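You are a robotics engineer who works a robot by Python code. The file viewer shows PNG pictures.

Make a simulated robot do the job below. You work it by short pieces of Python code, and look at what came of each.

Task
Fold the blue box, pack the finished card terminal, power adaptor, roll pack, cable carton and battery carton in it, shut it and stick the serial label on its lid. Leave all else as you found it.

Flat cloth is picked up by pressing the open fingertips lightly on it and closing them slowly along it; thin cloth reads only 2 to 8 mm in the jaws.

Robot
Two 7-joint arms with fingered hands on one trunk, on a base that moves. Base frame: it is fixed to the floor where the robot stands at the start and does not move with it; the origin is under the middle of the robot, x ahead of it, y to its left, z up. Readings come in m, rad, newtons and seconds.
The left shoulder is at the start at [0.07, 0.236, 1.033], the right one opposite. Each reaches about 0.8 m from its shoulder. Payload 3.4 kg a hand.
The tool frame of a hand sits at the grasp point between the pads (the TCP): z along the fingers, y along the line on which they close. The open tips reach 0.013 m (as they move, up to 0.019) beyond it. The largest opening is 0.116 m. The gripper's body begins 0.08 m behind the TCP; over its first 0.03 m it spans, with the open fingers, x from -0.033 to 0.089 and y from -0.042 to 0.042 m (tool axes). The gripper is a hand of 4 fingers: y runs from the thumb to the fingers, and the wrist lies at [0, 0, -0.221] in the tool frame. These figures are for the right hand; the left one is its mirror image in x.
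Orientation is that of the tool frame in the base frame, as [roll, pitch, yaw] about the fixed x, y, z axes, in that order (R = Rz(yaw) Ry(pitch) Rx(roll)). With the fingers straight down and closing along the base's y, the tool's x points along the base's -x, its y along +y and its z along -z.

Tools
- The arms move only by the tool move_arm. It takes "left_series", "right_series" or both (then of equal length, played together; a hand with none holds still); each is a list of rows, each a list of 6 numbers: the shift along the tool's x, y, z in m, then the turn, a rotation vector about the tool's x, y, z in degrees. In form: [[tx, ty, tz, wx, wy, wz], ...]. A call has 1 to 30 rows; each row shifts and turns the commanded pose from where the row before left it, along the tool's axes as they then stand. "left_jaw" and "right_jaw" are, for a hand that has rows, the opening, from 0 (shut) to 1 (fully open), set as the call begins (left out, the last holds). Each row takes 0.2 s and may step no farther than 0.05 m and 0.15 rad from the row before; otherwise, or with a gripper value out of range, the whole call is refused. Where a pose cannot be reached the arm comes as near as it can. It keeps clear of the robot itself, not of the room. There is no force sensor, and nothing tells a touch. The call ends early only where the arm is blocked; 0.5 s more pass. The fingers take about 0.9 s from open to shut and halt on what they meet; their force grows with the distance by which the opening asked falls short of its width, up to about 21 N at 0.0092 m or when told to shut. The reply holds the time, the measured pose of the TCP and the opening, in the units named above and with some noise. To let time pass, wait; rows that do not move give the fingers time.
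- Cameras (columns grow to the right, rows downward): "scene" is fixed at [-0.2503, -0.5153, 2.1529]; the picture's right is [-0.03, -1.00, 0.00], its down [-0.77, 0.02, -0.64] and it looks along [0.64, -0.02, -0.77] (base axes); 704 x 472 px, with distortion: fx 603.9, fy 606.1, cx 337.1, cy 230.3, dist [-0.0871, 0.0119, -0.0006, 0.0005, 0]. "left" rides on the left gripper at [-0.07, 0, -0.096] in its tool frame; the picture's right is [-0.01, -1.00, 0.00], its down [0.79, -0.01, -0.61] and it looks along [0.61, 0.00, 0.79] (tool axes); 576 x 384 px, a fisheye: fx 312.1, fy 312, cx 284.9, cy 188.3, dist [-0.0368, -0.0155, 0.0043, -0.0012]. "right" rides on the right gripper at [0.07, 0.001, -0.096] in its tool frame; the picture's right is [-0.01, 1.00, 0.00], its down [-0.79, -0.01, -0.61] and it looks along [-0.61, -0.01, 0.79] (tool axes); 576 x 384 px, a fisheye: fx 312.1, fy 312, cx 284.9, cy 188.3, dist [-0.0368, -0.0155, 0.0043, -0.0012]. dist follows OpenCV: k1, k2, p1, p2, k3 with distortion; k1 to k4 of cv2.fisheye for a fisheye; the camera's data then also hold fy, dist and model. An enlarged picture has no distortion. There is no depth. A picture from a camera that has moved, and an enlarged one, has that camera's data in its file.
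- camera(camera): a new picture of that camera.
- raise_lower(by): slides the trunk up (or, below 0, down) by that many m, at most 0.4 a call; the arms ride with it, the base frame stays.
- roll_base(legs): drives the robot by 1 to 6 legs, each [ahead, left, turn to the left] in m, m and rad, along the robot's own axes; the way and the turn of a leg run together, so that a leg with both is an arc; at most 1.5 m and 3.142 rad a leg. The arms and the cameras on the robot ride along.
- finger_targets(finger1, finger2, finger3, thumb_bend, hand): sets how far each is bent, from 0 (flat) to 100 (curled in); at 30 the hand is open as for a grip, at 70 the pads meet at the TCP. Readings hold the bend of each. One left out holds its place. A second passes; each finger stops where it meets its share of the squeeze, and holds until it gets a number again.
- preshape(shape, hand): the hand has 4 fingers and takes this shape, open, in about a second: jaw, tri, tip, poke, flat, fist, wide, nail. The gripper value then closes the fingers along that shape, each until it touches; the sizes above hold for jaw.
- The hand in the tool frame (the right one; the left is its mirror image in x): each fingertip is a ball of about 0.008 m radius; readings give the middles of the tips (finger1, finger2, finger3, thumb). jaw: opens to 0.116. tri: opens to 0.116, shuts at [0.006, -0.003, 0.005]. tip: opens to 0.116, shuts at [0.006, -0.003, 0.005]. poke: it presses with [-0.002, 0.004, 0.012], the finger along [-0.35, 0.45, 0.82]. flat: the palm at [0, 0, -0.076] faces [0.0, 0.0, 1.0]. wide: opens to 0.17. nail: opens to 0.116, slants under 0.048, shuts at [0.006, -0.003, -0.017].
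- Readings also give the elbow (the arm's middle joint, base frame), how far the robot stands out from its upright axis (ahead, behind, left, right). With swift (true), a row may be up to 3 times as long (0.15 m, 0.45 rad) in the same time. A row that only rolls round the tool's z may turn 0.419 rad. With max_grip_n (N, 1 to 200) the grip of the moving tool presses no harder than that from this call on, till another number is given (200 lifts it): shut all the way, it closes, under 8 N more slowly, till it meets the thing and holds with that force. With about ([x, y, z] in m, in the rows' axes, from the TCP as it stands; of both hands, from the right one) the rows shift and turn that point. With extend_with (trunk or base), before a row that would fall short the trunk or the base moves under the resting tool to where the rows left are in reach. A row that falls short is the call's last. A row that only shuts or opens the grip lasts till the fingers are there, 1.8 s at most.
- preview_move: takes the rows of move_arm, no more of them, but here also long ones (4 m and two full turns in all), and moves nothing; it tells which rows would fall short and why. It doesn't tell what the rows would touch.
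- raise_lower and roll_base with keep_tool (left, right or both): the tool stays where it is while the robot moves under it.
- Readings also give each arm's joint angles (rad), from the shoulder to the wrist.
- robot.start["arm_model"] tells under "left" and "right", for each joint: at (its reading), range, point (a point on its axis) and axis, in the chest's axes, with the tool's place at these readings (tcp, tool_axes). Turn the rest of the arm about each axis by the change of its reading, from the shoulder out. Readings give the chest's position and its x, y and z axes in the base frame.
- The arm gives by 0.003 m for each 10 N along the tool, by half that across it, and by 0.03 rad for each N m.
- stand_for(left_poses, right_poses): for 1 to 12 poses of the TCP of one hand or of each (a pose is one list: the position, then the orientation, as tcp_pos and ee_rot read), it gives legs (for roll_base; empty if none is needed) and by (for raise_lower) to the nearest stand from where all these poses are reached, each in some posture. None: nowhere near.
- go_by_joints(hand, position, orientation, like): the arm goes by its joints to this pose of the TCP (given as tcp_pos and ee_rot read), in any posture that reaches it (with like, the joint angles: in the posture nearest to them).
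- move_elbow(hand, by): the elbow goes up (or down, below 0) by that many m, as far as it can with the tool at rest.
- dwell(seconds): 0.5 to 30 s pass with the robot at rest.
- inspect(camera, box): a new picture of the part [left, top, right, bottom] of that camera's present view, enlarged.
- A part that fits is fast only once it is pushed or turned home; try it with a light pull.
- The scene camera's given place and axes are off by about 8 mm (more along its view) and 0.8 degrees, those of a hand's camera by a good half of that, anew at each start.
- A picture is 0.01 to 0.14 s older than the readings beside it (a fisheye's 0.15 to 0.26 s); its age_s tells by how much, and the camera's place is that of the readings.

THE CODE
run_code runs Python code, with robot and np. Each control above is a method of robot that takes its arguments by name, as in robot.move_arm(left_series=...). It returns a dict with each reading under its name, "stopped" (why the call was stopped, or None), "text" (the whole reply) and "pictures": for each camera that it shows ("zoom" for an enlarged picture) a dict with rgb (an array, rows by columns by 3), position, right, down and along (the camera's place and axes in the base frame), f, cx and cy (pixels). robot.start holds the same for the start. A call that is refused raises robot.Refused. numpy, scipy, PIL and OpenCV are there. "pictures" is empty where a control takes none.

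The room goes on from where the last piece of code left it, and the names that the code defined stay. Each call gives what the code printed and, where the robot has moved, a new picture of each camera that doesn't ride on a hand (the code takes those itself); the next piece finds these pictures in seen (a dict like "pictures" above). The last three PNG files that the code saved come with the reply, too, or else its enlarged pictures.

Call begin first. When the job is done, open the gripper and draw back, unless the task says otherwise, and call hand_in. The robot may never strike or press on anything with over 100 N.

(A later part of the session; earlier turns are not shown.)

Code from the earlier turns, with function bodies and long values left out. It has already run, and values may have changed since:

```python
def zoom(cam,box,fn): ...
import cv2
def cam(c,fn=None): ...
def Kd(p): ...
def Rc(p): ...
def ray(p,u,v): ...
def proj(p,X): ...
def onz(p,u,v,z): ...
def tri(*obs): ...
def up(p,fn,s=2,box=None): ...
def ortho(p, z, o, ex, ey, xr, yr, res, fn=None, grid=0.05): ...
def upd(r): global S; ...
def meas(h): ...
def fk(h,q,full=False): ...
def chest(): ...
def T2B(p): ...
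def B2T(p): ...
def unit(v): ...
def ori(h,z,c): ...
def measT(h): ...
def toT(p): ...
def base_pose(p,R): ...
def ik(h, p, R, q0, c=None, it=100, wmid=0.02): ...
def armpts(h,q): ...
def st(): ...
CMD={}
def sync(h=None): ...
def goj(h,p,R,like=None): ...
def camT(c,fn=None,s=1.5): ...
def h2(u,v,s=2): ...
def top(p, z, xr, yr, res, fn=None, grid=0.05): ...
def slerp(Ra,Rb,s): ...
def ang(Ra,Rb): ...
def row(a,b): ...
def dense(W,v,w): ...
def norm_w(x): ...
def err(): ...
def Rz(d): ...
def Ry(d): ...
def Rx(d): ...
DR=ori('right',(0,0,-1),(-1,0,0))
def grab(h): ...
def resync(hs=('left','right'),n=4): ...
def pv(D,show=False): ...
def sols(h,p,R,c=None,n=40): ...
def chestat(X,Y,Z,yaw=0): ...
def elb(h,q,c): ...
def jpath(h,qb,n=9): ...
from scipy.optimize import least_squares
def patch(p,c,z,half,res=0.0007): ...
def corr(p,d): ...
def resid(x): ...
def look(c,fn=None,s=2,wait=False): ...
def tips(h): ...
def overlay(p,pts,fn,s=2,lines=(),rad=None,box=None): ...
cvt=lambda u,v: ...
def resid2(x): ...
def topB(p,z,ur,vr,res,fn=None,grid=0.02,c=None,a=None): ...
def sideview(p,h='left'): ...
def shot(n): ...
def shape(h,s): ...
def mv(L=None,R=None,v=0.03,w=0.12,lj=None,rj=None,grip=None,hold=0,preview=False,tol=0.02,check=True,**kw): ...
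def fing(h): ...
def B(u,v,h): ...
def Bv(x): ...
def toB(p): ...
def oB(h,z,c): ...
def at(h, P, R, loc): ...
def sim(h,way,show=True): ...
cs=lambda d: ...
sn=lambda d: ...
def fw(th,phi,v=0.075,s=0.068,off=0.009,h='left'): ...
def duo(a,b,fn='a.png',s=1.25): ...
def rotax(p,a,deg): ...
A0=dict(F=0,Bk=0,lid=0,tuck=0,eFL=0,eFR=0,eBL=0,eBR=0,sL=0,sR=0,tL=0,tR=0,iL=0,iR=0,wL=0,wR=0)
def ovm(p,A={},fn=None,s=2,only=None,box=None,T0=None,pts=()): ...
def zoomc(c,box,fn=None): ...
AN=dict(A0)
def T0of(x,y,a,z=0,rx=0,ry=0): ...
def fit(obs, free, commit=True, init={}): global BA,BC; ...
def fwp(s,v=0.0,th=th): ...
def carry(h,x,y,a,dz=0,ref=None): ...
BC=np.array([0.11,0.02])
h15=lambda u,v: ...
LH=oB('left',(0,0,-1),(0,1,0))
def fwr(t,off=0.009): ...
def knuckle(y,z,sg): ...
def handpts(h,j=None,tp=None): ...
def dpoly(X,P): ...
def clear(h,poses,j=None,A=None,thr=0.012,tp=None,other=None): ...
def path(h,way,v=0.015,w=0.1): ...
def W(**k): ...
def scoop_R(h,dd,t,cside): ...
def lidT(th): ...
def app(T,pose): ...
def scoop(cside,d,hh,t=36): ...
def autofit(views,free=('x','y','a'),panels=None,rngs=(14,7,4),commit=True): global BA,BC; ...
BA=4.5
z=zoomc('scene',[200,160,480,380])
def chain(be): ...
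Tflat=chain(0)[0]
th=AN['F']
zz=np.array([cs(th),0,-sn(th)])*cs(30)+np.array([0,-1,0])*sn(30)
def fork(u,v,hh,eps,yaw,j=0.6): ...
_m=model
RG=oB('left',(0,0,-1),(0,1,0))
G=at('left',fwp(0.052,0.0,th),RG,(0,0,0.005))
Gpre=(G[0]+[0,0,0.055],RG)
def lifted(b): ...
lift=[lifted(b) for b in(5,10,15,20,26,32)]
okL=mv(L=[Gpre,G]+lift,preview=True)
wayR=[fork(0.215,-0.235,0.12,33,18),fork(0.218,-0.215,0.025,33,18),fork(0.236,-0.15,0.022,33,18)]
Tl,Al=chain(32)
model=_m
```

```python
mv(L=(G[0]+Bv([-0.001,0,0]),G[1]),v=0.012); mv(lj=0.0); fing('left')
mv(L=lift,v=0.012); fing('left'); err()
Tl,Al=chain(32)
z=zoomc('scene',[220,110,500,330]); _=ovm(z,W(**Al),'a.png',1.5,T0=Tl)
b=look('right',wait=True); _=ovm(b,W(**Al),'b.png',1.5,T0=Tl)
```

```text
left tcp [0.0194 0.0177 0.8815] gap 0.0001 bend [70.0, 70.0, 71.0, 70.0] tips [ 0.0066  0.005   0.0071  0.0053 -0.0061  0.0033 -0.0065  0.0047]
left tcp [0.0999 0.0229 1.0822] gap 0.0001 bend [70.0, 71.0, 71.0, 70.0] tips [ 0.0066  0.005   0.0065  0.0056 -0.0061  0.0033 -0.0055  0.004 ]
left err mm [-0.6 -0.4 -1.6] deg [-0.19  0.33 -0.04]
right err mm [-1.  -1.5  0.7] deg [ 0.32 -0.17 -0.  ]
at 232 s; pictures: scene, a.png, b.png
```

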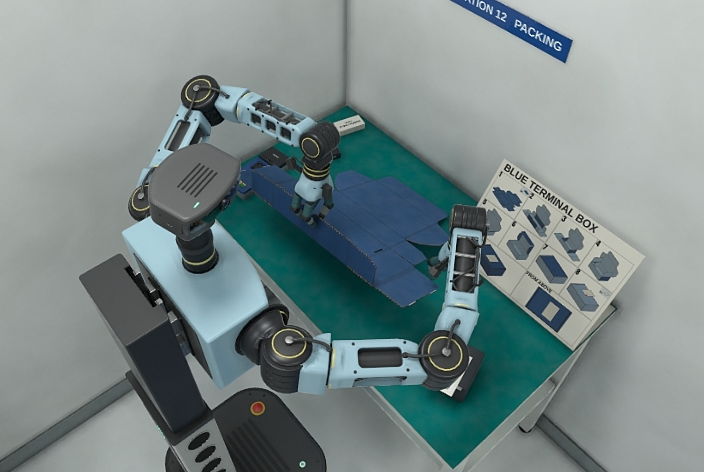

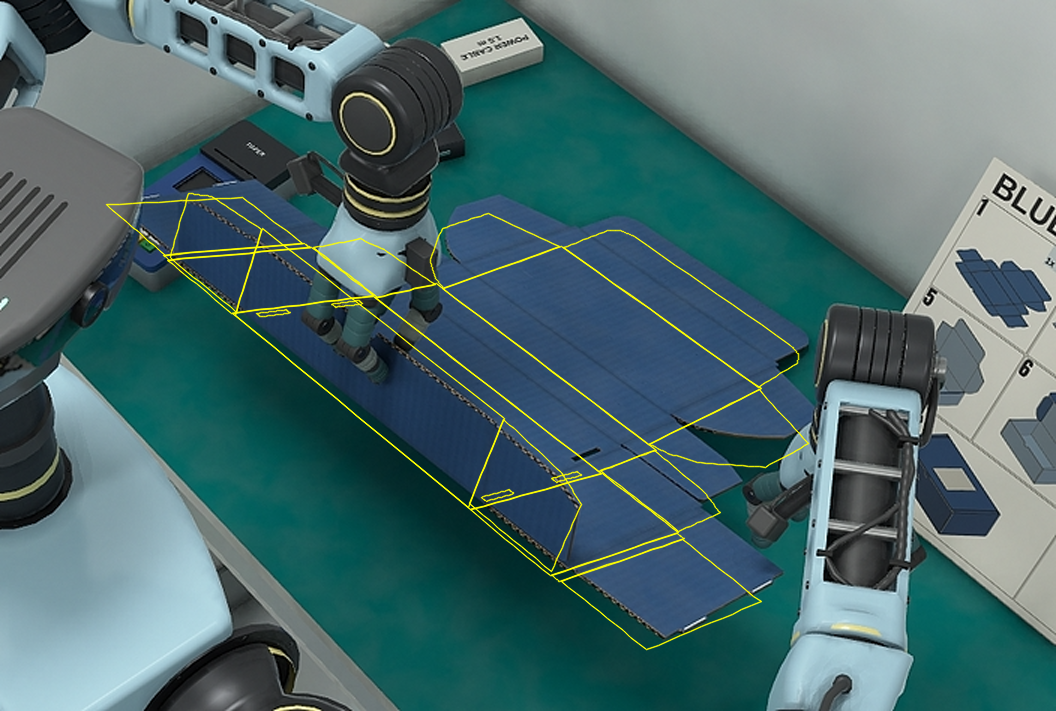

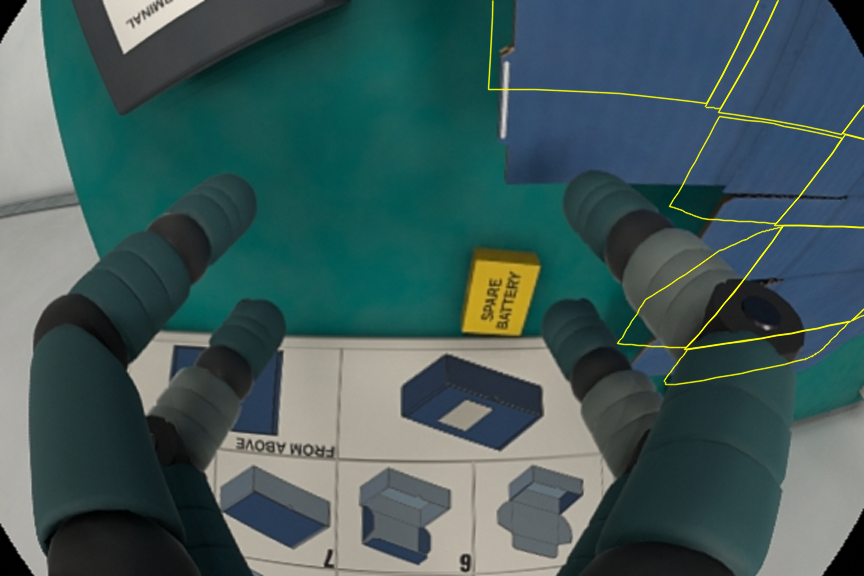

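```python
obs=[(z,h15(665,637),'iR',1),(z,h15(783,574),'iR',2),(z,h15(703,501),'eBR',1),(z,h15(741,483),'eBR',2),(z,h15(586,455),'slotRa','c'),(z,h15(497,195),'wL',4),(z,h15(776,366),'lid',1),(z,h15(583,229),'lid',2),(z,h15(681,415),'wR',0),(z,h15(581,506),'eFR',2),(z,h15(503,421),'F',1),(b,h15(507,183),'iR',2),(b,h15(632,374),'wR',4)]
d=fit(obs[:-1],['x','y','a','z','ry','rx','Bk','lid','F','sR'],commit=False,init=dict(z=0.16,ry=27,x=0.17))
Tl=T0of(d['x'],d['y'],d['a'],d['z'],d['rx'],d['ry']); Al={k:d[k] for k in A0}
M=model(Al,Tl); print(np.array([toB(x) for x in M['wR']])); print(toB(M['tuck'][3]),toB(M['iR'][2]),toB(M['eBR'][2]))
_=ovm(z,Al,'a.png',1.5,T0=Tl)
```

```text
{'x': 0.1778, 'y': 0.0339, 'a': 4.3827, 'z': 0.152, 'ry': 25.8733, 'rx': -0.0846, 'Bk': 2.7218, 'lid': 0.1651, 'F': 73.3005, 'sR': -0.4904} res [-0.1  0.4  0.4 -0.7 -0.8  1.2  1.6 -1.2  1.8 -0.1  5.2  0.5  0.9  0.4 -4.  -0.4 -5.7 -0.8  1.3 -0.8 -0.9  0.9 -0.3 -0.1]
[[ 0.2184 -0.1151  0.0814]
 [ 0.2232 -0.1311  0.0795]
 [ 0.2391 -0.1539  0.0729]
 [ 0.2854 -0.1865  0.0534]
 [ 0.3452 -0.1859  0.028 ]
 [ 0.3666 -0.1137  0.0186]]
[ 0.4428 -0.088  -0.0139] [ 0.1397 -0.2939  0.1148] [ 0.2018 -0.2053  0.089 ]
at 232 s; pictures: a.png
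```

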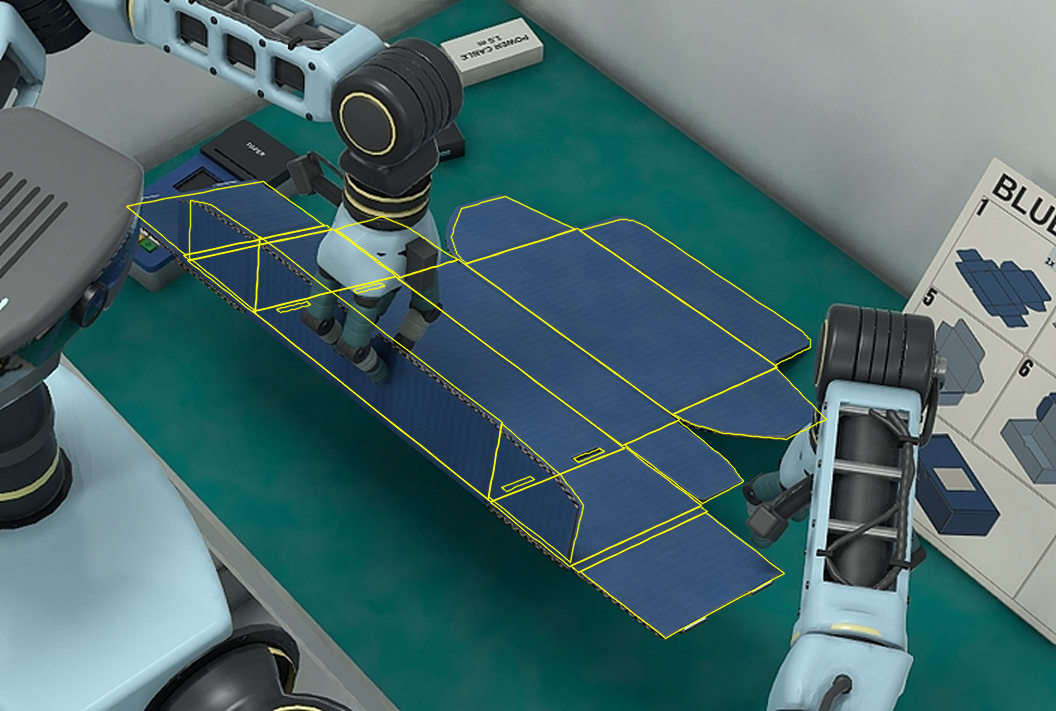

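```python
mv(L=(CMD['left'][0]+Bv([-0.035,-0.003,0]),None),v=0.008)
dl=Bv([-0.035,-0.003,0])+np.array([-0.008,0.007,0.012])
Tl=T0of(d['x']+dl[0],d['y']+dl[1],d['a'],d['z']+dl[2],d['rx'],d['ry'])
def lidframe(T0,A): return T0@rotax((.086,0,0),(0,-1,0),A['Bk'])@rotax((.167,0,0),(0,-1,0),A['lid'])
def forkL(TL,u,v,hh,eps,yaw,j=0.6):
    dv_=np.array([sn(yaw),cs(yaw),0]); R=ori('right',dv_*cs(eps)+np.array([0,0,-sn(eps)]),np.cross([0,0,1],dv_))
    return app(TL,at('right',np.array([u,v,hh]),R,(0,-(0.008+0.058*j),0.005)))
TLl=lidframe(Tl,Al)
wayR=[forkL(TLl,0.235,-0.24,0.02,30,15),forkL(TLl,0.24,-0.22,-0.024,30,15),forkL(TLl,0.255,-0.15,-0.024,30,15)]
sim('right',wayR); okR=mv(R=wayR,preview=True)
model=lambda A={},T0=None:_m(A,Tl if T0 is None else T0)
clear('right',path('right',wayR),j=0.6,A=Al,thr=0.02); 
model=_m
z=zoomc('scene',[220,110,500,330]); _=ovm(z,Al,'a.png',1.5,T0=Tl)
```

```text
right q [ 1.12  0.12 -0.84  0.43  1.79 -1.36 -1.16] err 0.043 elb [ 0.06 -0.3   1.09] wrist [ 0.35 -0.26  1.03] maxY -0.26
right hand would fall short: row 7, 8, 9 (row 7: the arm is stretched; short by 0.015 m and 0.087 rad; no clear posture reaches the last pose from here; it does with the base 0.1 m ahead and 0.0 to the left; it does with the tool turned by [-0.349, 0.0, -0.384] rad about the base axes; with extend_with the robot looks for a place from which the rows are in reach)
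right fingertips at the last pose, as now bent (base frame): [[0.806, -0.754, 0.934], [0.822, -0.785, 0.92], [0.765, -0.785, 0.856], [0.749, -0.754, 0.87]]
right near: {'board': (-0.0002, 'wrist', 12), 'wR': (-0.0001, 'prox3', 21)}
at 233 s; pictures: scene, a.png
```

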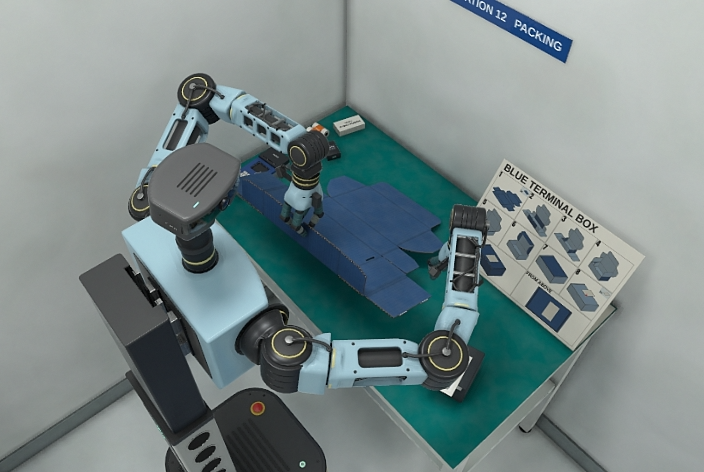

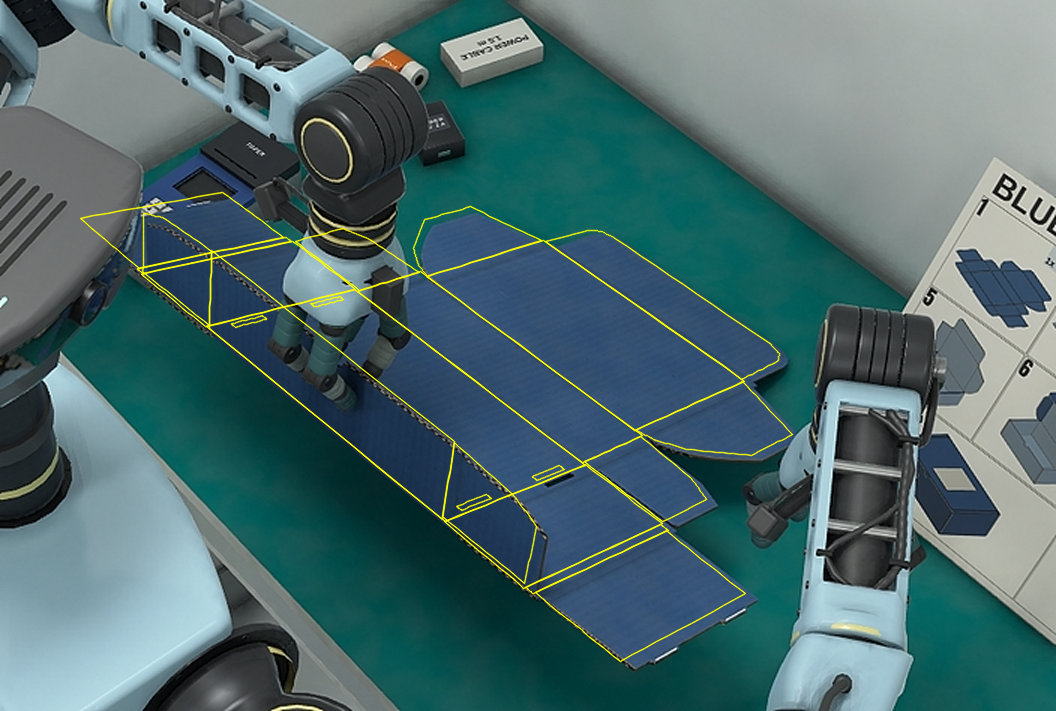

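```python
Tl=T0of(d['x']+dl[0]+0.002,d['y']+dl[1]-0.008,d['a'],d['z']+dl[2]-0.002,d['rx'],d['ry']); TLl=lidframe(Tl,Al)
Y_=38
wayR=[forkL(TLl,0.20,-0.235,0.03,30,Y_),forkL(TLl,0.205,-0.215,-0.024,30,Y_),forkL(TLl,0.245,-0.15,-0.024,30,Y_)]
sim('right',wayR); okR=mv(R=wayR,preview=True)
model=lambda A={},T0=None:_m(A,Tl if T0 is None else T0)
clear('right',path('right',wayR),j=0.6,A=Al,thr=0.02); print(len(path('right',wayR)))
model=_m
```

```text
right q [ 1.09  0.29 -1.05  0.8   1.7  -0.99 -0.66] err 0.0 elb [ 0.05 -0.34  1.08] wrist [ 0.33 -0.25  1.04] maxY -0.246
in reach
right near: {'eBR': (0.0128, 'prox3', 17), 'wR': (0.0004, 'prox3', 21), 'lid': (0.0198, 'tip3', 21)}
22
at 233 s; pictures: scene
```

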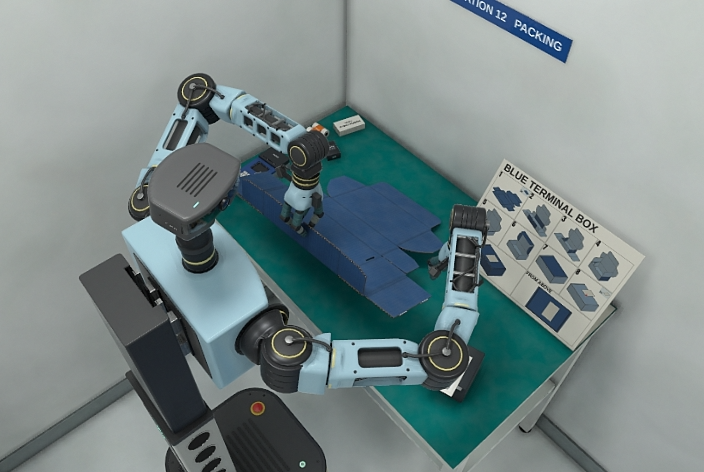

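```python
mv(R=wayR[:2],v=0.015); err()
b=look('right',wait=True); _=ovm(b,Al,'b.png',1.5,T0=Tl)
```

```text
left err mm [ 0.9  0.8 -2.2] deg [-0.12  0.11 -0.04]
right err mm [ 0.2 -1.3  0.1] deg [ 0.11  0.07 -0.03]
at 237 s; pictures: scene, b.png
```

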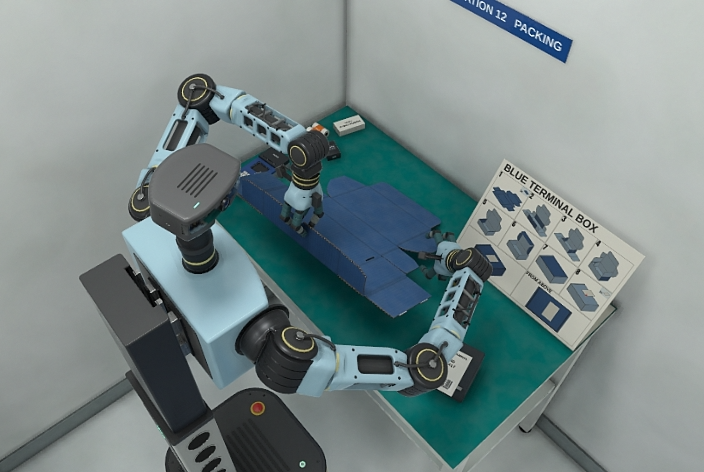

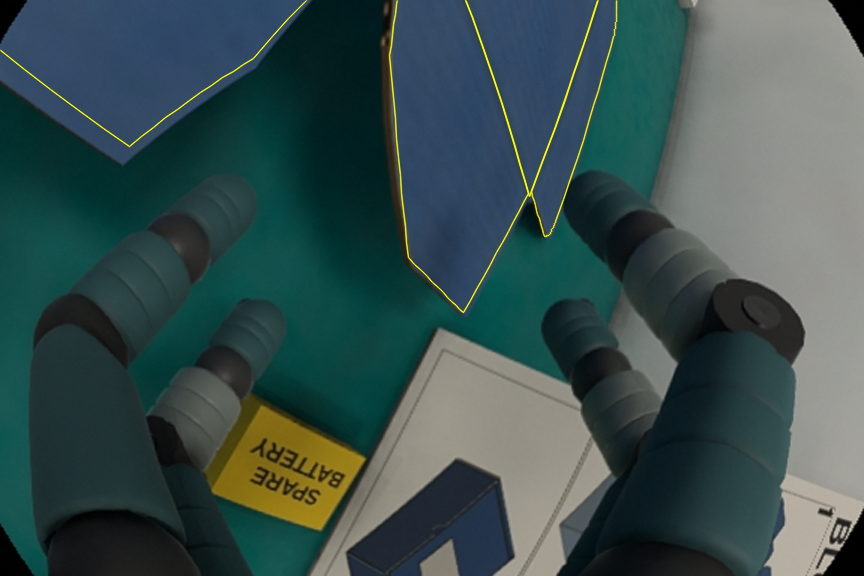

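```python
mv(R=forkL(TLl,0.242,-0.152,-0.024,30,Y_),v=0.01)
def Tint(Ta,Tb,s):
    T=np.eye(4); T[:3,:3]=slerp(Ta[:3,:3],Tb[:3,:3],s); T[:3,3]=Ta[:3,3]+(Tb[:3,3]-Ta[:3,3])*s; return T
L0=CMD['left']; wl=[];wr=[]
for s in np.linspace(0.2,1,5):
    T=Tint(Tl,Tflat,s); wl.append((L0[0]+(G[0]-L0[0])*s+[0,0,0.001*s],slerp(L0[1],G[1],s)))
    wr.append(forkL(lidframe(T,dict(Bk=3+15*s,lid=0)),0.242,-0.152,-0.024+0.006*s,30,Y_-15*s))
sim('right',wr); clear('right',wr,j=0.6,A='none',thr=0.02)
mv(L=wl,R=wr,v=0.012); err()
z=zoomc('scene',[200,130,480,360]); _=ovm(z,W(Bk=15),'a.png',1.5)
b=look('right',wait=True); _=ovm(b,W(Bk=15),'b.png',1.5)
```

```text
right q [ 0.67  0.42 -0.71  1.18  1.74 -0.76 -1.5 ] err 0.0 elb [-0.02 -0.38  1.01] wrist [ 0.26 -0.28  0.98] maxY -0.251
right near: {'table': (0.0192, 'tip3', 4)}
left err mm [1.1 0.2 0.7] deg [ 0.3  -0.13 -0.16]
right err mm [-1.1 -1.5  2.6] deg [ 0.32 -0.09 -0.04]
at 246 s; pictures: scene, a.png, b.png
```

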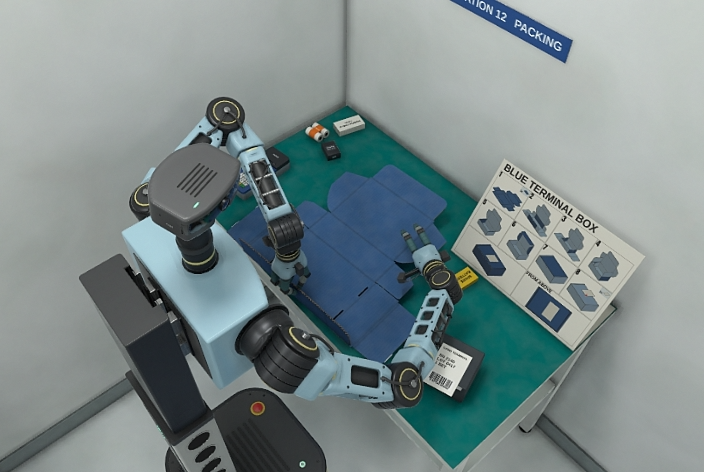

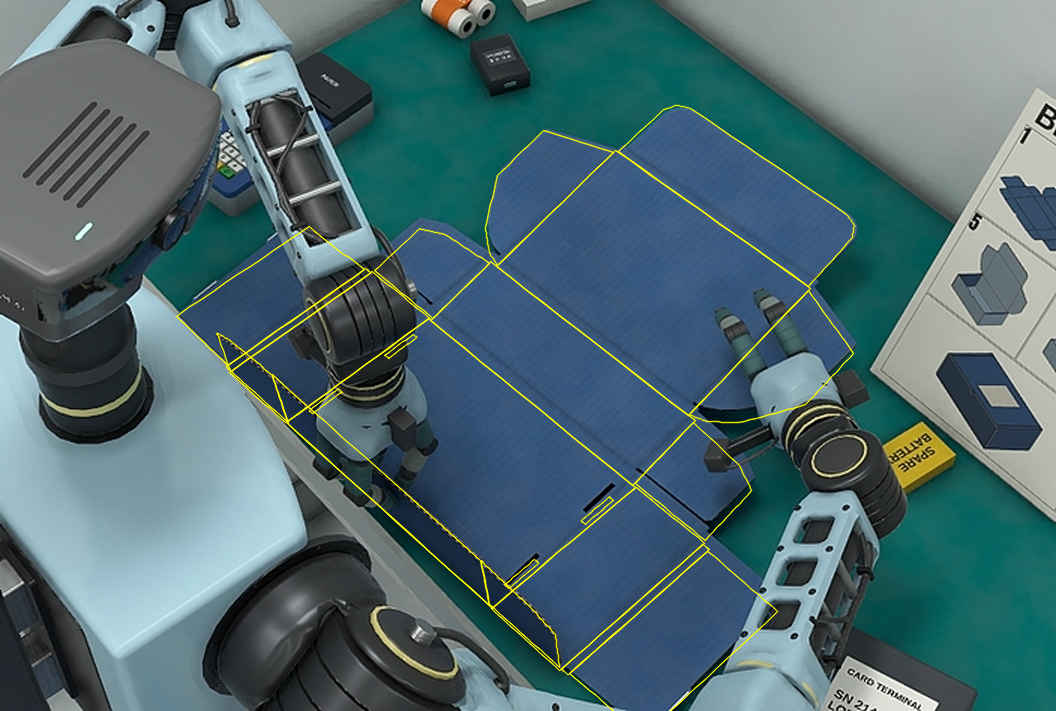

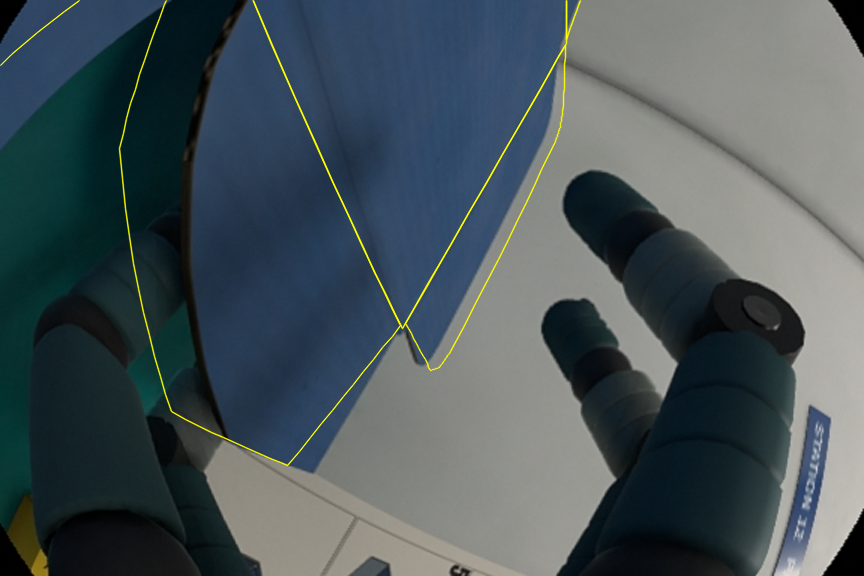

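```python
AN['F']=82.5
zz=unit([0.25,-0.35,-0.9]); LH2=oB('left',zz,(0,1,0))
def lowtip(h,R,j):
    N,P,r=handpts(h,j); X=P@R.T; i=np.argmin(X[:,2]-r); return P[i],N[i]
def press(h,u,v,R,j,hh=0.0):
    P,n=lowtip(h,R,j); return (B(u,v,0.008+hh)-R@P,R)
for zz in((0,-0.5,-0.87),(0.25,-0.35,-0.9),(0,-0.7,-0.7)):
  for u in(0.0,-0.02):
    R=oB('left',zz,(0,1,0.5)); P,n=lowtip('left',R,0.2); ps_=(B(u,0.03,0)+[0,0,0.008-(R@P)[2]],R)
    print(zz,u,end=' '); clear('left',[ps_],j=0.2,A=W(Bk=90,lid=18),thr=0.03)
wr=[forkL(lidframe(Tflat,dict(Bk=t,lid=0)),0.242,-0.152,-0.018,e,y) for t,e,y in((30,28,20),(45,22,15),(60,16,10),(75,10,5),(90,4,0),(100,0,0),(110,-5,0),(120,-10,0),(130,-15,0),(140,-20,0),(150,-22,0))]
sim('right',wr[:6]); sim('right',wr); mv(R=wr,preview=True); clear('right',wr,j=0.6,A=[W(Bk=t-12,lid=12) for t in(30,45,60,75,90,100,110,120,130,140,150)],thr=0.02)
```

```text
(0, -0.5, -0.87) 0.0 left near: {'table': (0.0025, 'tip0', 0), 'base': (-0.0002, 'tip0', 0), 'Bk': (0.0276, 'knu2', 0), 'lid': (-0.0118, 'wrist', 0), 'tuck': (-0.009, 'wrist', 0), 'wL': (-0.0156, 'wrist', 0)}
(0, -0.5, -0.87) -0.02 left near: {'table': (0.0025, 'tip0', 0), 'base': (-0.0002, 'tip0', 0), 'F': (0.0134, 'knu0', 0), 'lid': (0.0061, 'wrist', 0), 'tuck': (0.0072, 'wrist', 0), 'wL': (0.0035, 'wrist', 0)}
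(0.25, -0.35, -0.9) 0.0 left near: {'table': (0.0025, 'tip0', 0), 'base': (-0.0002, 'tip0', 0), 'F': (0.0228, 'knu1', 0)}
(0.25, -0.35, -0.9) -0.02 left near: {'table': (0.0025, 'tip0', 0), 'base': (-0.0002, 'tip0', 0), 'F': (0.003, 'knu1', 0)}
(0, -0.7, -0.7) 0.0 left near: {'table': (0.0025, 'tip0', 0), 'base': (-0.0002, 'tip0', 0), 'Bk': (0.0276, 'knu2', 0), 'lid': (0.0255, 'wrist', 0), 'wL': (-0.0057, 'wrist', 0), 'sL': (0.0264, 'cam', 0)}
(0, -0.7, -0.7) -0.02 left near: {'table': (0.0025, 'tip0', 0), 'base': (-0.0002, 'tip0', 0), 'F': (0.0125, 'knu0', 0), 'wL': (0.0133, 'wrist', 0), 'sL': (0.0264, 'cam', 0)}
right q [ 0.16  0.1   0.11  1.62  1.69 -1.74 -2.99] err 0.0286 elb [-0.13 -0.32  0.93] wrist [ 0.17 -0.35  0.97] maxY -0.284
right q [-0.04  0.31 -0.02  1.79  1.58 -1.8  -2.99] err 0.3206 elb [-0.18 -0.37  0.93] wrist [ 0.12 -0.35  0.96] maxY -0.284
right hand would fall short: row 16, 17, 18, 19, 20, 21, 22, 23, 24, 25, 26 (row 16: joint 7 at its end (1 is at the shoulder); short by 0.009 m and 0.07 rad; another posture of the arm reaches the last pose; with extend_with the robot looks for a place from which the rows are in reach)
right fingertips at the last pose, as now bent (base frame): [[0.513, -0.572, 0.838], [0.491, -0.547, 0.857], [0.541, -0.556, 0.927], [0.563, -0.58, 0.908]]
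right near: {'lid': (0.0143, 'tip3', 0), 'wR': (-0.0095, 'link2', 1), 'disp': (0.0005, 'wrist', 10), 'eFR': (-0.0053, 'link1', 10), 'table': (0.0089, 'tip0', 10), 'sR': (0.0062, 'tip0', 10), 'tR': (0.0081, 'link0', 10), 'iR': (0.0082, 'knu0', 10)}
at 246 s; pictures: scene
```

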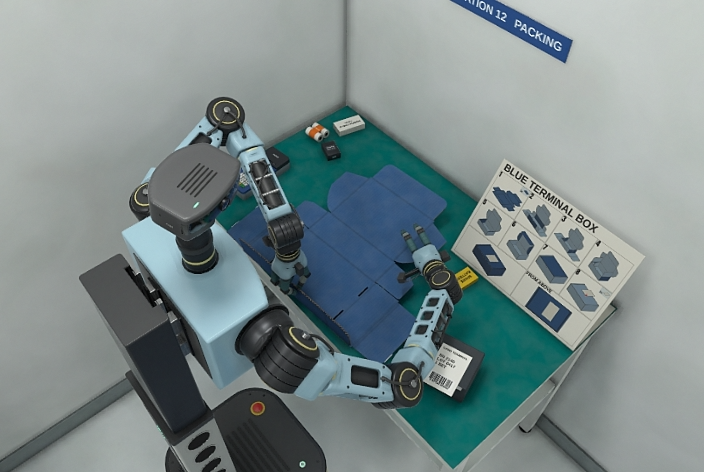

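```python
def tiltR(h,cdir,t):
    c=unit(cdir); return oB(h,-c*sn(t)+np.array([0,0,-cs(t)]),c)
def pressP(h,u,v,R,j,hh):
    N,P,r=handpts(h,j); X=P@R.T; zb=(X[:,2]-r); i=np.where(zb<zb.min()+0.0015)[0]; c=X[i].mean(0); c[2]=zb.min()
    return (B(u,v,hh)-c,R)
LH2=tiltR('left',(-0.6,0.8,0),28); HP=pressP('left',0.005,-0.01,LH2,0.6,-0.004)
clear('left',[HP],j=0.6,A=W(Bk=90,lid=18),thr=0.03); sim('left',[HP])
def pushR(t,e,y,uu=0.232):
    to=18+0.6*(t-18); R=forkL(lidframe(Tflat,dict(Bk=to,lid=0)),0,0,0,e,y)[1]
    P=app(lidframe(Tflat,dict(Bk=t,lid=0)),(np.array([uu,-0.148,-0.014]),R))[0]
    return at('right',P,R,(0.019,-0.043,0.005))
seq=((30,28,20),(45,24,18),(60,20,14),(75,16,10),(90,12,5),(100,10,0))
wr=[pushR(*s) for s in seq]
sim('right',wr); mv(R=wr,preview=True); clear('right',wr,j=0.6,A=[W(Bk=s[0]-8,lid=12,wR=12) for s in seq],thr=0.02,other=(*HP,0.6))
print(toB(tips('right')[3]))
```

```text
left near: {'table': (-0.0015, 'tip0', 0), 'base': (-0.0042, 'tip0', 0), 'F': (0.019, 'cam', 0), 'Bk': (0.0173, 'link2', 0), 'lid': (0.0215, 'knu2', 0)}
left q [ 1.27  0.83 -1.83  2.18  0.78 -0.92 -0.83] err 0.0 elb [-0.    0.37  1.13] wrist [0.06 0.08 1.04] maxY 0.367
right q [ 0.11  0.5  -0.18  1.87  1.92 -1.21 -2.42] err 0.0 elb [-0.14 -0.41  0.96] wrist [ 0.14 -0.34  1.02] maxY -0.285
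in reach
right near: {'lid': (0.0177, 'tip3', 2), 'wR': (0.001, 'link3', 0)}
[ 0.2218 -0.1473  0.0274]
at 246 s; pictures: scene
```

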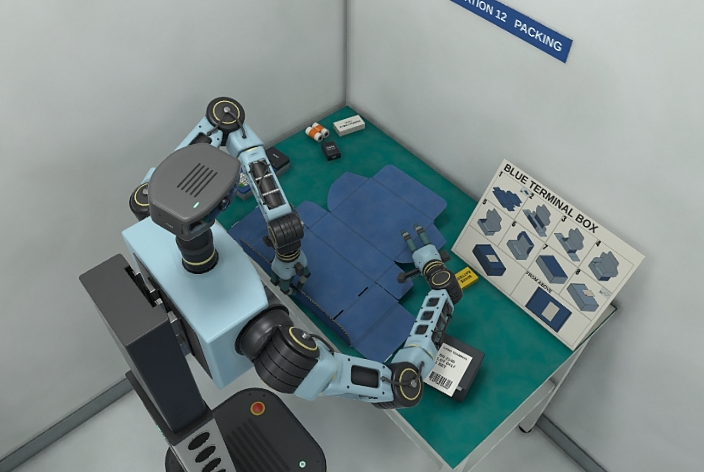

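```python
mv(lj=0.35); mv(L=(CMD['left'][0]+[0,0,0.06],None),v=0.015)
mv(L=[(HP[0]+[0,0,0.11],HP[1]),(HP[0]+[0,0,0.035],HP[1])],lj=0.6); mv(L=HP,v=0.005); err()
mv(R=wr[:3],v=0.01); err()
z=zoomc('scene',[200,110,480,340]); _=ovm(z,W(Bk=52,lid=12,wR=12),'a.png',1.5)
b=look('right',wait=True); a=look('left'); duo(a,b,'b.png')
```

```text
left err mm [-0.5 -0.9  3.4] deg [ 0.2   0.   -0.12]
right err mm [-1.4 -1.9  1. ] deg [ 0.38 -0.11  0.1 ]
left err mm [ 0.4 -0.2  4.3] deg [ 0.27  0.27 -0.15]
right err mm [-1.7 -1.9  0.4] deg [ 0.17 -0.26 -0.17]
at 257 s; pictures: scene, a.png, b.png
```

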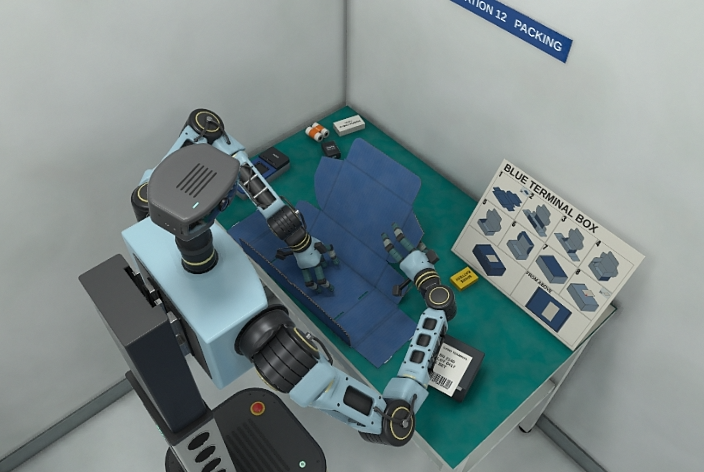

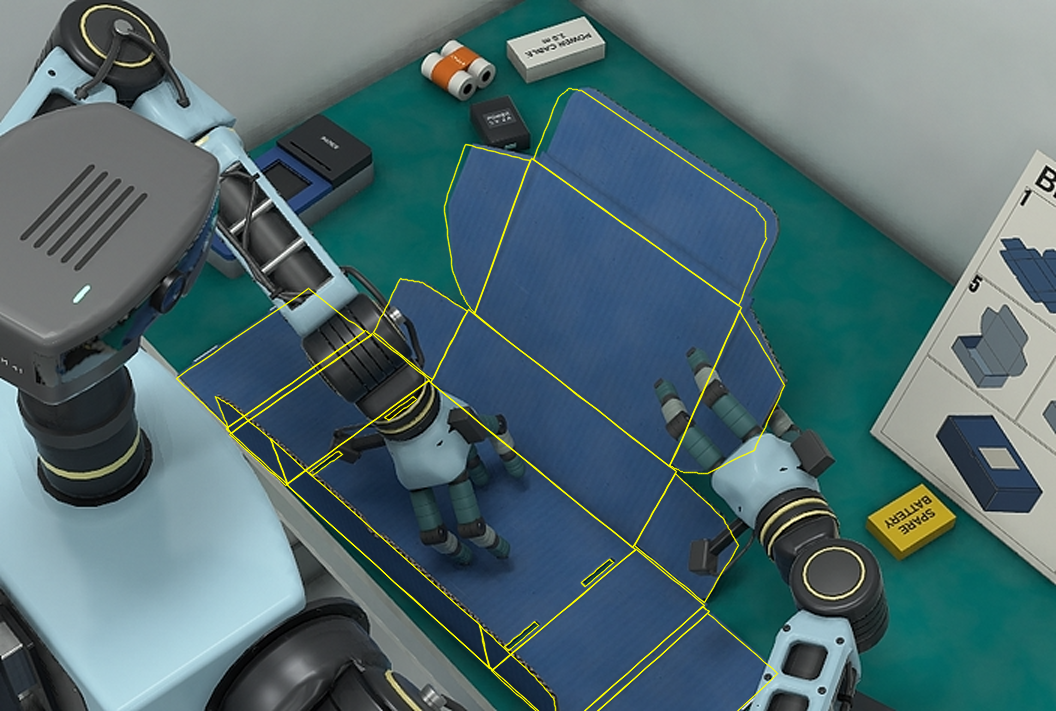

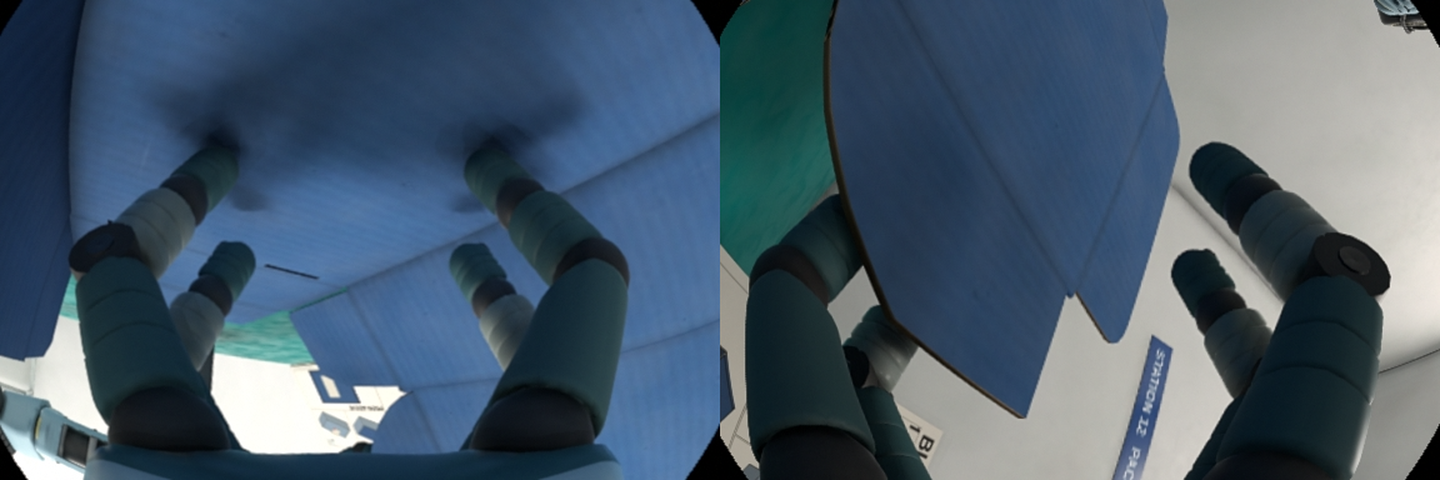

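```python
mv(R=wr[3:],v=0.01); err()
z=zoomc('scene',[200,110,480,340]); _=ovm(z,W(Bk=90,lid=12,wR=12),'a.png',1.5)
mv(R=[pushR(90,12,5),pushR(75,12,8),pushR(60,12,10),pushR(50,12,10)],v=0.012); 
z2=zoomc('scene',[200,110,480,340]); _=ovm(z2,W(Bk=54,lid=0,wR=0),'b.png',1.5)
```

```text
left err mm [0.3 0.2 3. ] deg [ 0.18  0.2  -0.26]
right err mm [-1.7 -1.3  2.1] deg [ 0.19 -0.05 -0.2 ]
at 264 s; pictures: scene, a.png, b.png
```

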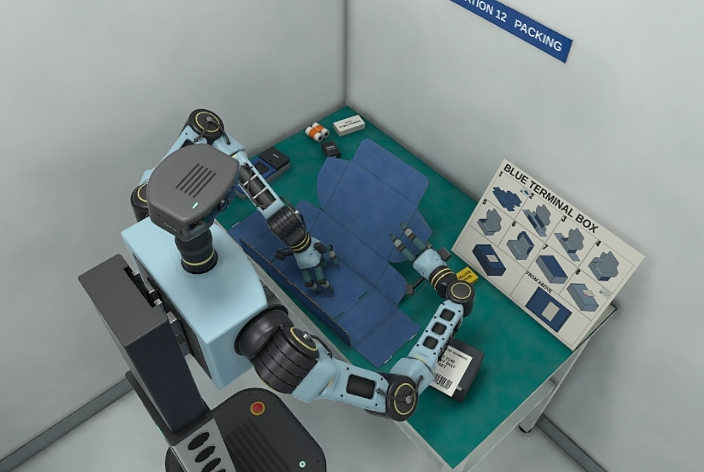

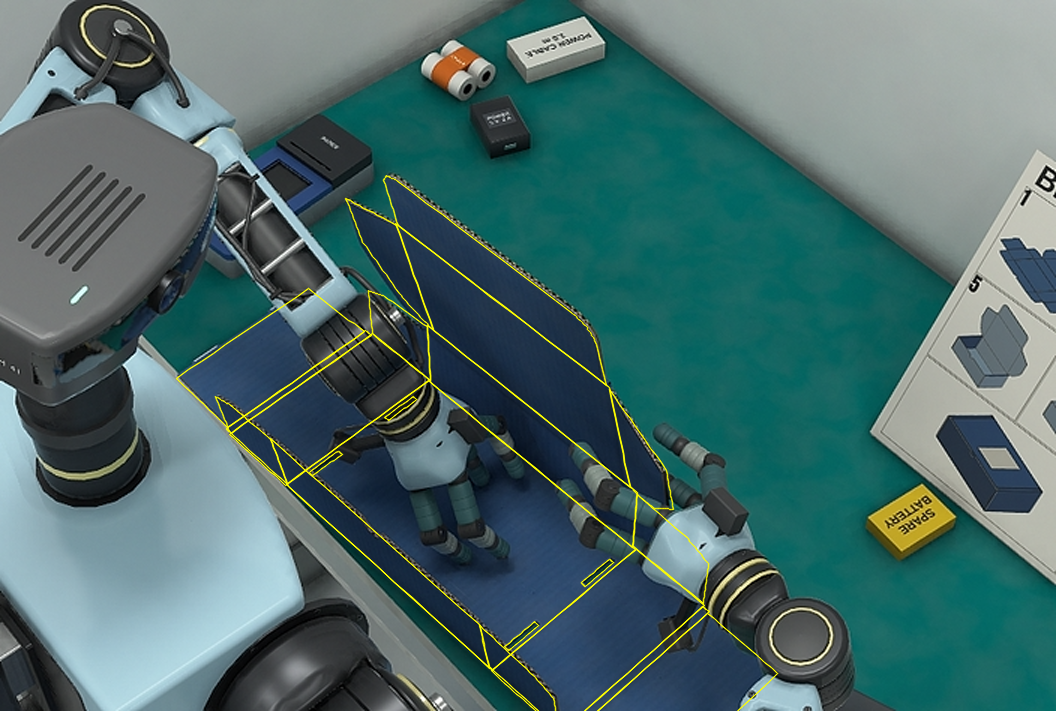

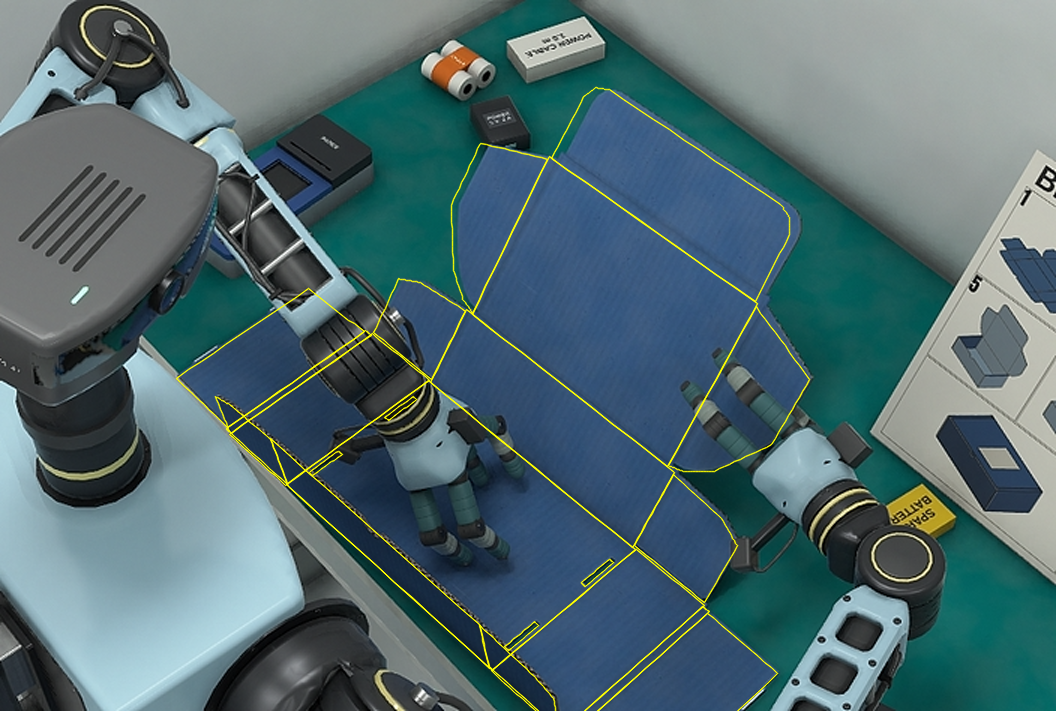

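```python
AN['Bk']=52; AN['lid']=-3
LH3=tiltR('left',(0,1,0),8); HP3=pressP('left',0.012,0.272,LH3,0.85,-0.0045)
clear('left',[HP3],j=0.85,A=W(Bk=124,lid=14),thr=0.03); sim('left',[HP3])
wayL=[(HP[0]+[0,0,0.1],HP[1]),(HP3[0]+[0,0,0.1],HP3[1]),HP3]; mv(L=wayL,preview=True); clear('left',path('left',wayL),j=0.85,thr=0.02)
def pushR2(t,e,y,uu=0.232):
    to=min(18+0.6*(t-18),70+0.2*(t-100)); R=forkL(lidframe(Tflat,dict(Bk=to,lid=0)),0,0,0,e,y)[1]
    P=app(lidframe(Tflat,dict(Bk=t,lid=0)),(np.array([uu,-0.148,-0.014]),R))[0]
    return at('right',P,R,(0.019,-0.043,0.005))
seq=((60,14,10),(75,14,8),(90,12,5),(100,10,0),(110,10,0),(120,10,0),(127,10,0),(133,10,0),(138,10,0))
wr=[pushR2(*s) for s in seq]
sim('right',wr); mv(R=wr,preview=True); clear('right',wr,j=0.6,A=[W(Bk=s[0]-10,lid=12,wR=12) for s in seq],thr=0.02)
```

```text
left near: {'table': (-0.002, 'tip0', 0), 'eBL': (0.0142, 'link2', 0), 'sL': (0.0143, 'tip2', 0), 'tL': (0.0078, 'tip2', 0), 'iL': (-0.0047, 'tip0', 0)}
left q [ 1.35  1.44 -1.8   2.02  1.46 -1.09 -2.49] err 0.0001 elb [-0.13  0.45  1.18] wrist [0.11 0.31 1.05] maxY 0.452
in reach
left near: {'table': (-0.002, 'tip0', 32), 'base': (0.0101, 'tip0', 0), 'tL': (0.0078, 'tip2', 32), 'iL': (-0.0047, 'tip0', 32), 'sL': (0.0143, 'tip2', 32)}
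right q [-0.31  0.39 -0.01  2.07  1.86 -1.29 -2.76] err 0.0 elb [-0.25 -0.39  0.95] wrist [ 0.05 -0.34  0.97] maxY -0.326
in reach
right near: {'lid': (0.0024, 'tip1', 8), 'wR': (-0.0082, 'tip1', 8), 'tuck': (0.0066, 'tip1', 8), 'disp': (0.0187, 'wrist', 8), 'eFR': (0.0163, 'cam', 8)}
at 264 s; pictures: scene
```

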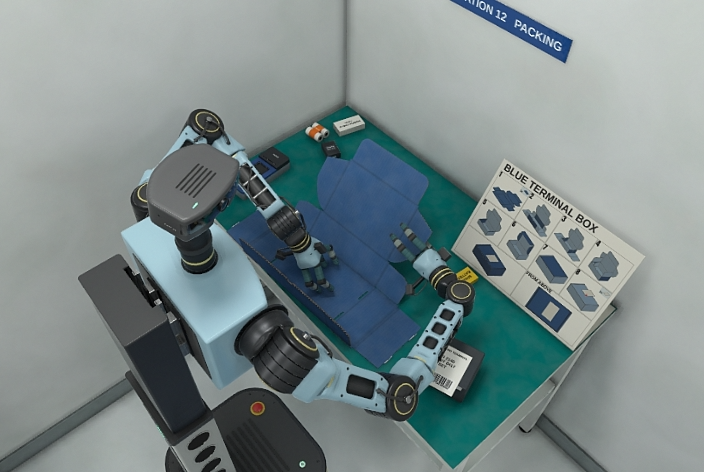

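```python
LH3=tiltR('left',(0,1,0),0); HP3=pressP('left',0.008,0.266,LH3,0.85,-0.005)
def pushR2(t,e,y,uu=0.232,j=0.9):
    to=min(18+0.6*(t-18),70+0.25*(t-100)); R=forkL(lidframe(Tflat,dict(Bk=to,lid=0)),0,0,0,e,y)[1]
    P=app(lidframe(Tflat,dict(Bk=t,lid=0)),(np.array([uu,-0.148,-0.014]),R))[0]
    return at('right',P,R,(0.019,-(0.008+0.058*j),0.005))
seq=((60,12,10),(75,12,8),(90,10,5),(100,8,0),(110,6,0),(120,4,0),(127,2,0),(132,0,0))
wr=[pushR2(*s) for s in seq]
clear('right',wr,j=0.9,A=[W(Bk=s[0]-10,lid=12,wR=12) for s in seq],thr=0.02); clear('left',[HP3],j=0.85,A=W(Bk=124,lid=14),thr=0.03)
mv(L=[(HP[0]+[0,0,0.1],HP[1]),(HP3[0]+[0,0,0.1],HP3[1]),(HP3[0]+[0,0,0.015],HP3[1])],lj=0.85); mv(L=HP3,v=0.005); err(); st()
mv(R=pushR2(48,12,10),rj=0.9,v=0.006)
mv(R=wr[:4],v=0.012); 
z=zoomc('scene',[200,110,480,340]); _=ovm(z,W(Bk=90,lid=12,wR=12),'a.png',1.5)
```

```text
right near: {'lid': (0.0169, 'tip3', 7), 'wR': (-0.0044, 'link3', 0), 'disp': (0.017, 'wrist', 7)}
left near: {'table': (-0.0025, 'tip0', 0), 'eBL': (0.0254, 'link2', 0), 'sL': (0.025, 'tip2', 0), 'tL': (0.0176, 'tip2', 0), 'iL': (-0.0052, 'tip0', 0)}
left err mm [-1.9  0.9  2.6] deg [ 0.06 -0.03  0.01]
right err mm [-3.1 -0.2  1.6] deg [-0.02 -0.18  0.05]
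left p [0.1022 0.291  0.8346] z [ 0.001  0.001 -1.   ] c [-0.067  0.998  0.001] gap 0.0978 jaw q [ 1.74  1.39 -2.21  2.07  1.35 -1.14 -2.35] elb [-0.12  0.45  1.19]
right p [ 0.3002 -0.1109  0.9735] z [ 0.195  0.979 -0.063] c [-0.792  0.12  -0.598] gap 0.0699 jaw q [ 0.6   0.48 -0.57  1.25  2.17 -1.07 -2.15] elb [-0.04 -0.4   1.  ]
chest [-0.2665 -0.0506  1.1937] t 268.9
at 274 s; pictures: scene, a.png
```

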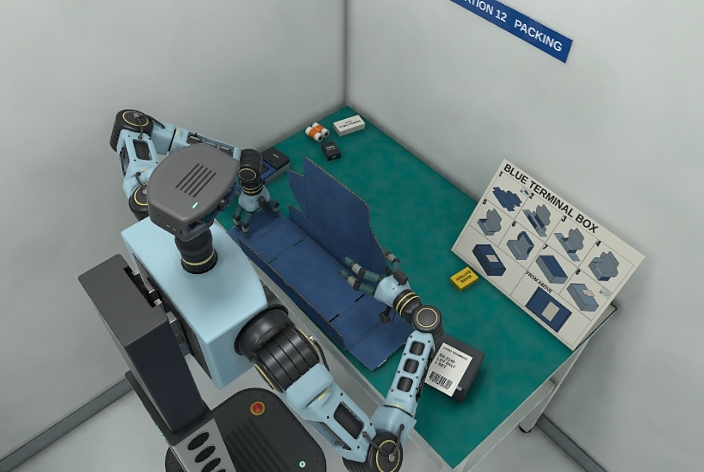

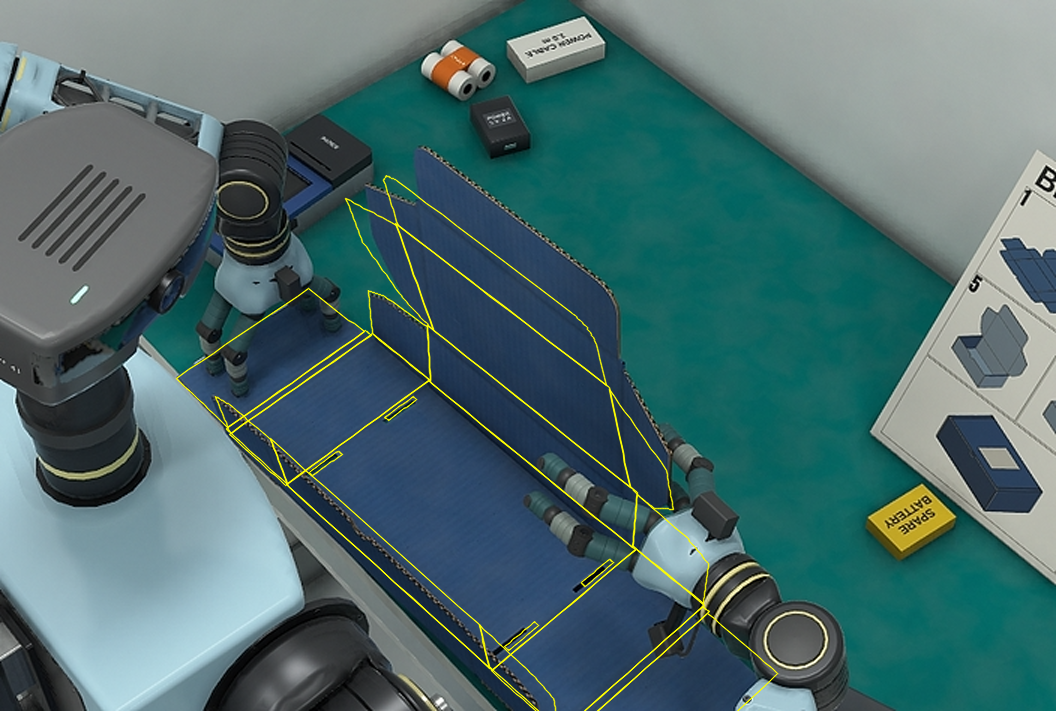

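```python
mv(L=(CMD['left'][0]+[0,0,-0.0015],None),v=0.003)
FLAT=['base','sL','sR','iL','iR']
autofit([z],panels=FLAT); Tflat=chain(0)[0]
mv(R=[pushR2(*s) for s in seq[4:7]],v=0.012); err()
z=zoomc('scene',[200,130,460,380]); autofit([z],panels=FLAT); _=ovm(z,W(Bk=115,lid=10,wR=12),'a.png',1.5)
a=look('left',wait=True); _=ovm(a,W(Bk=115,lid=10,wR=12),'b.png',1.5)
```

```text
autofit {'x': 0.1175, 'y': 0.0276, 'a': 4.633} n 4 med 0.07
left err mm [ 0.1 -0.7  4. ] deg [ 0.01 -0.15 -0.27]
right err mm [-1.1 -0.7  1.6] deg [ 0.29 -0.12 -0.16]
autofit {'x': 0.1093, 'y': 0.0214, 'a': 0.7774} n 21 med 0.69
at 278 s; pictures: scene, a.png, b.png
```

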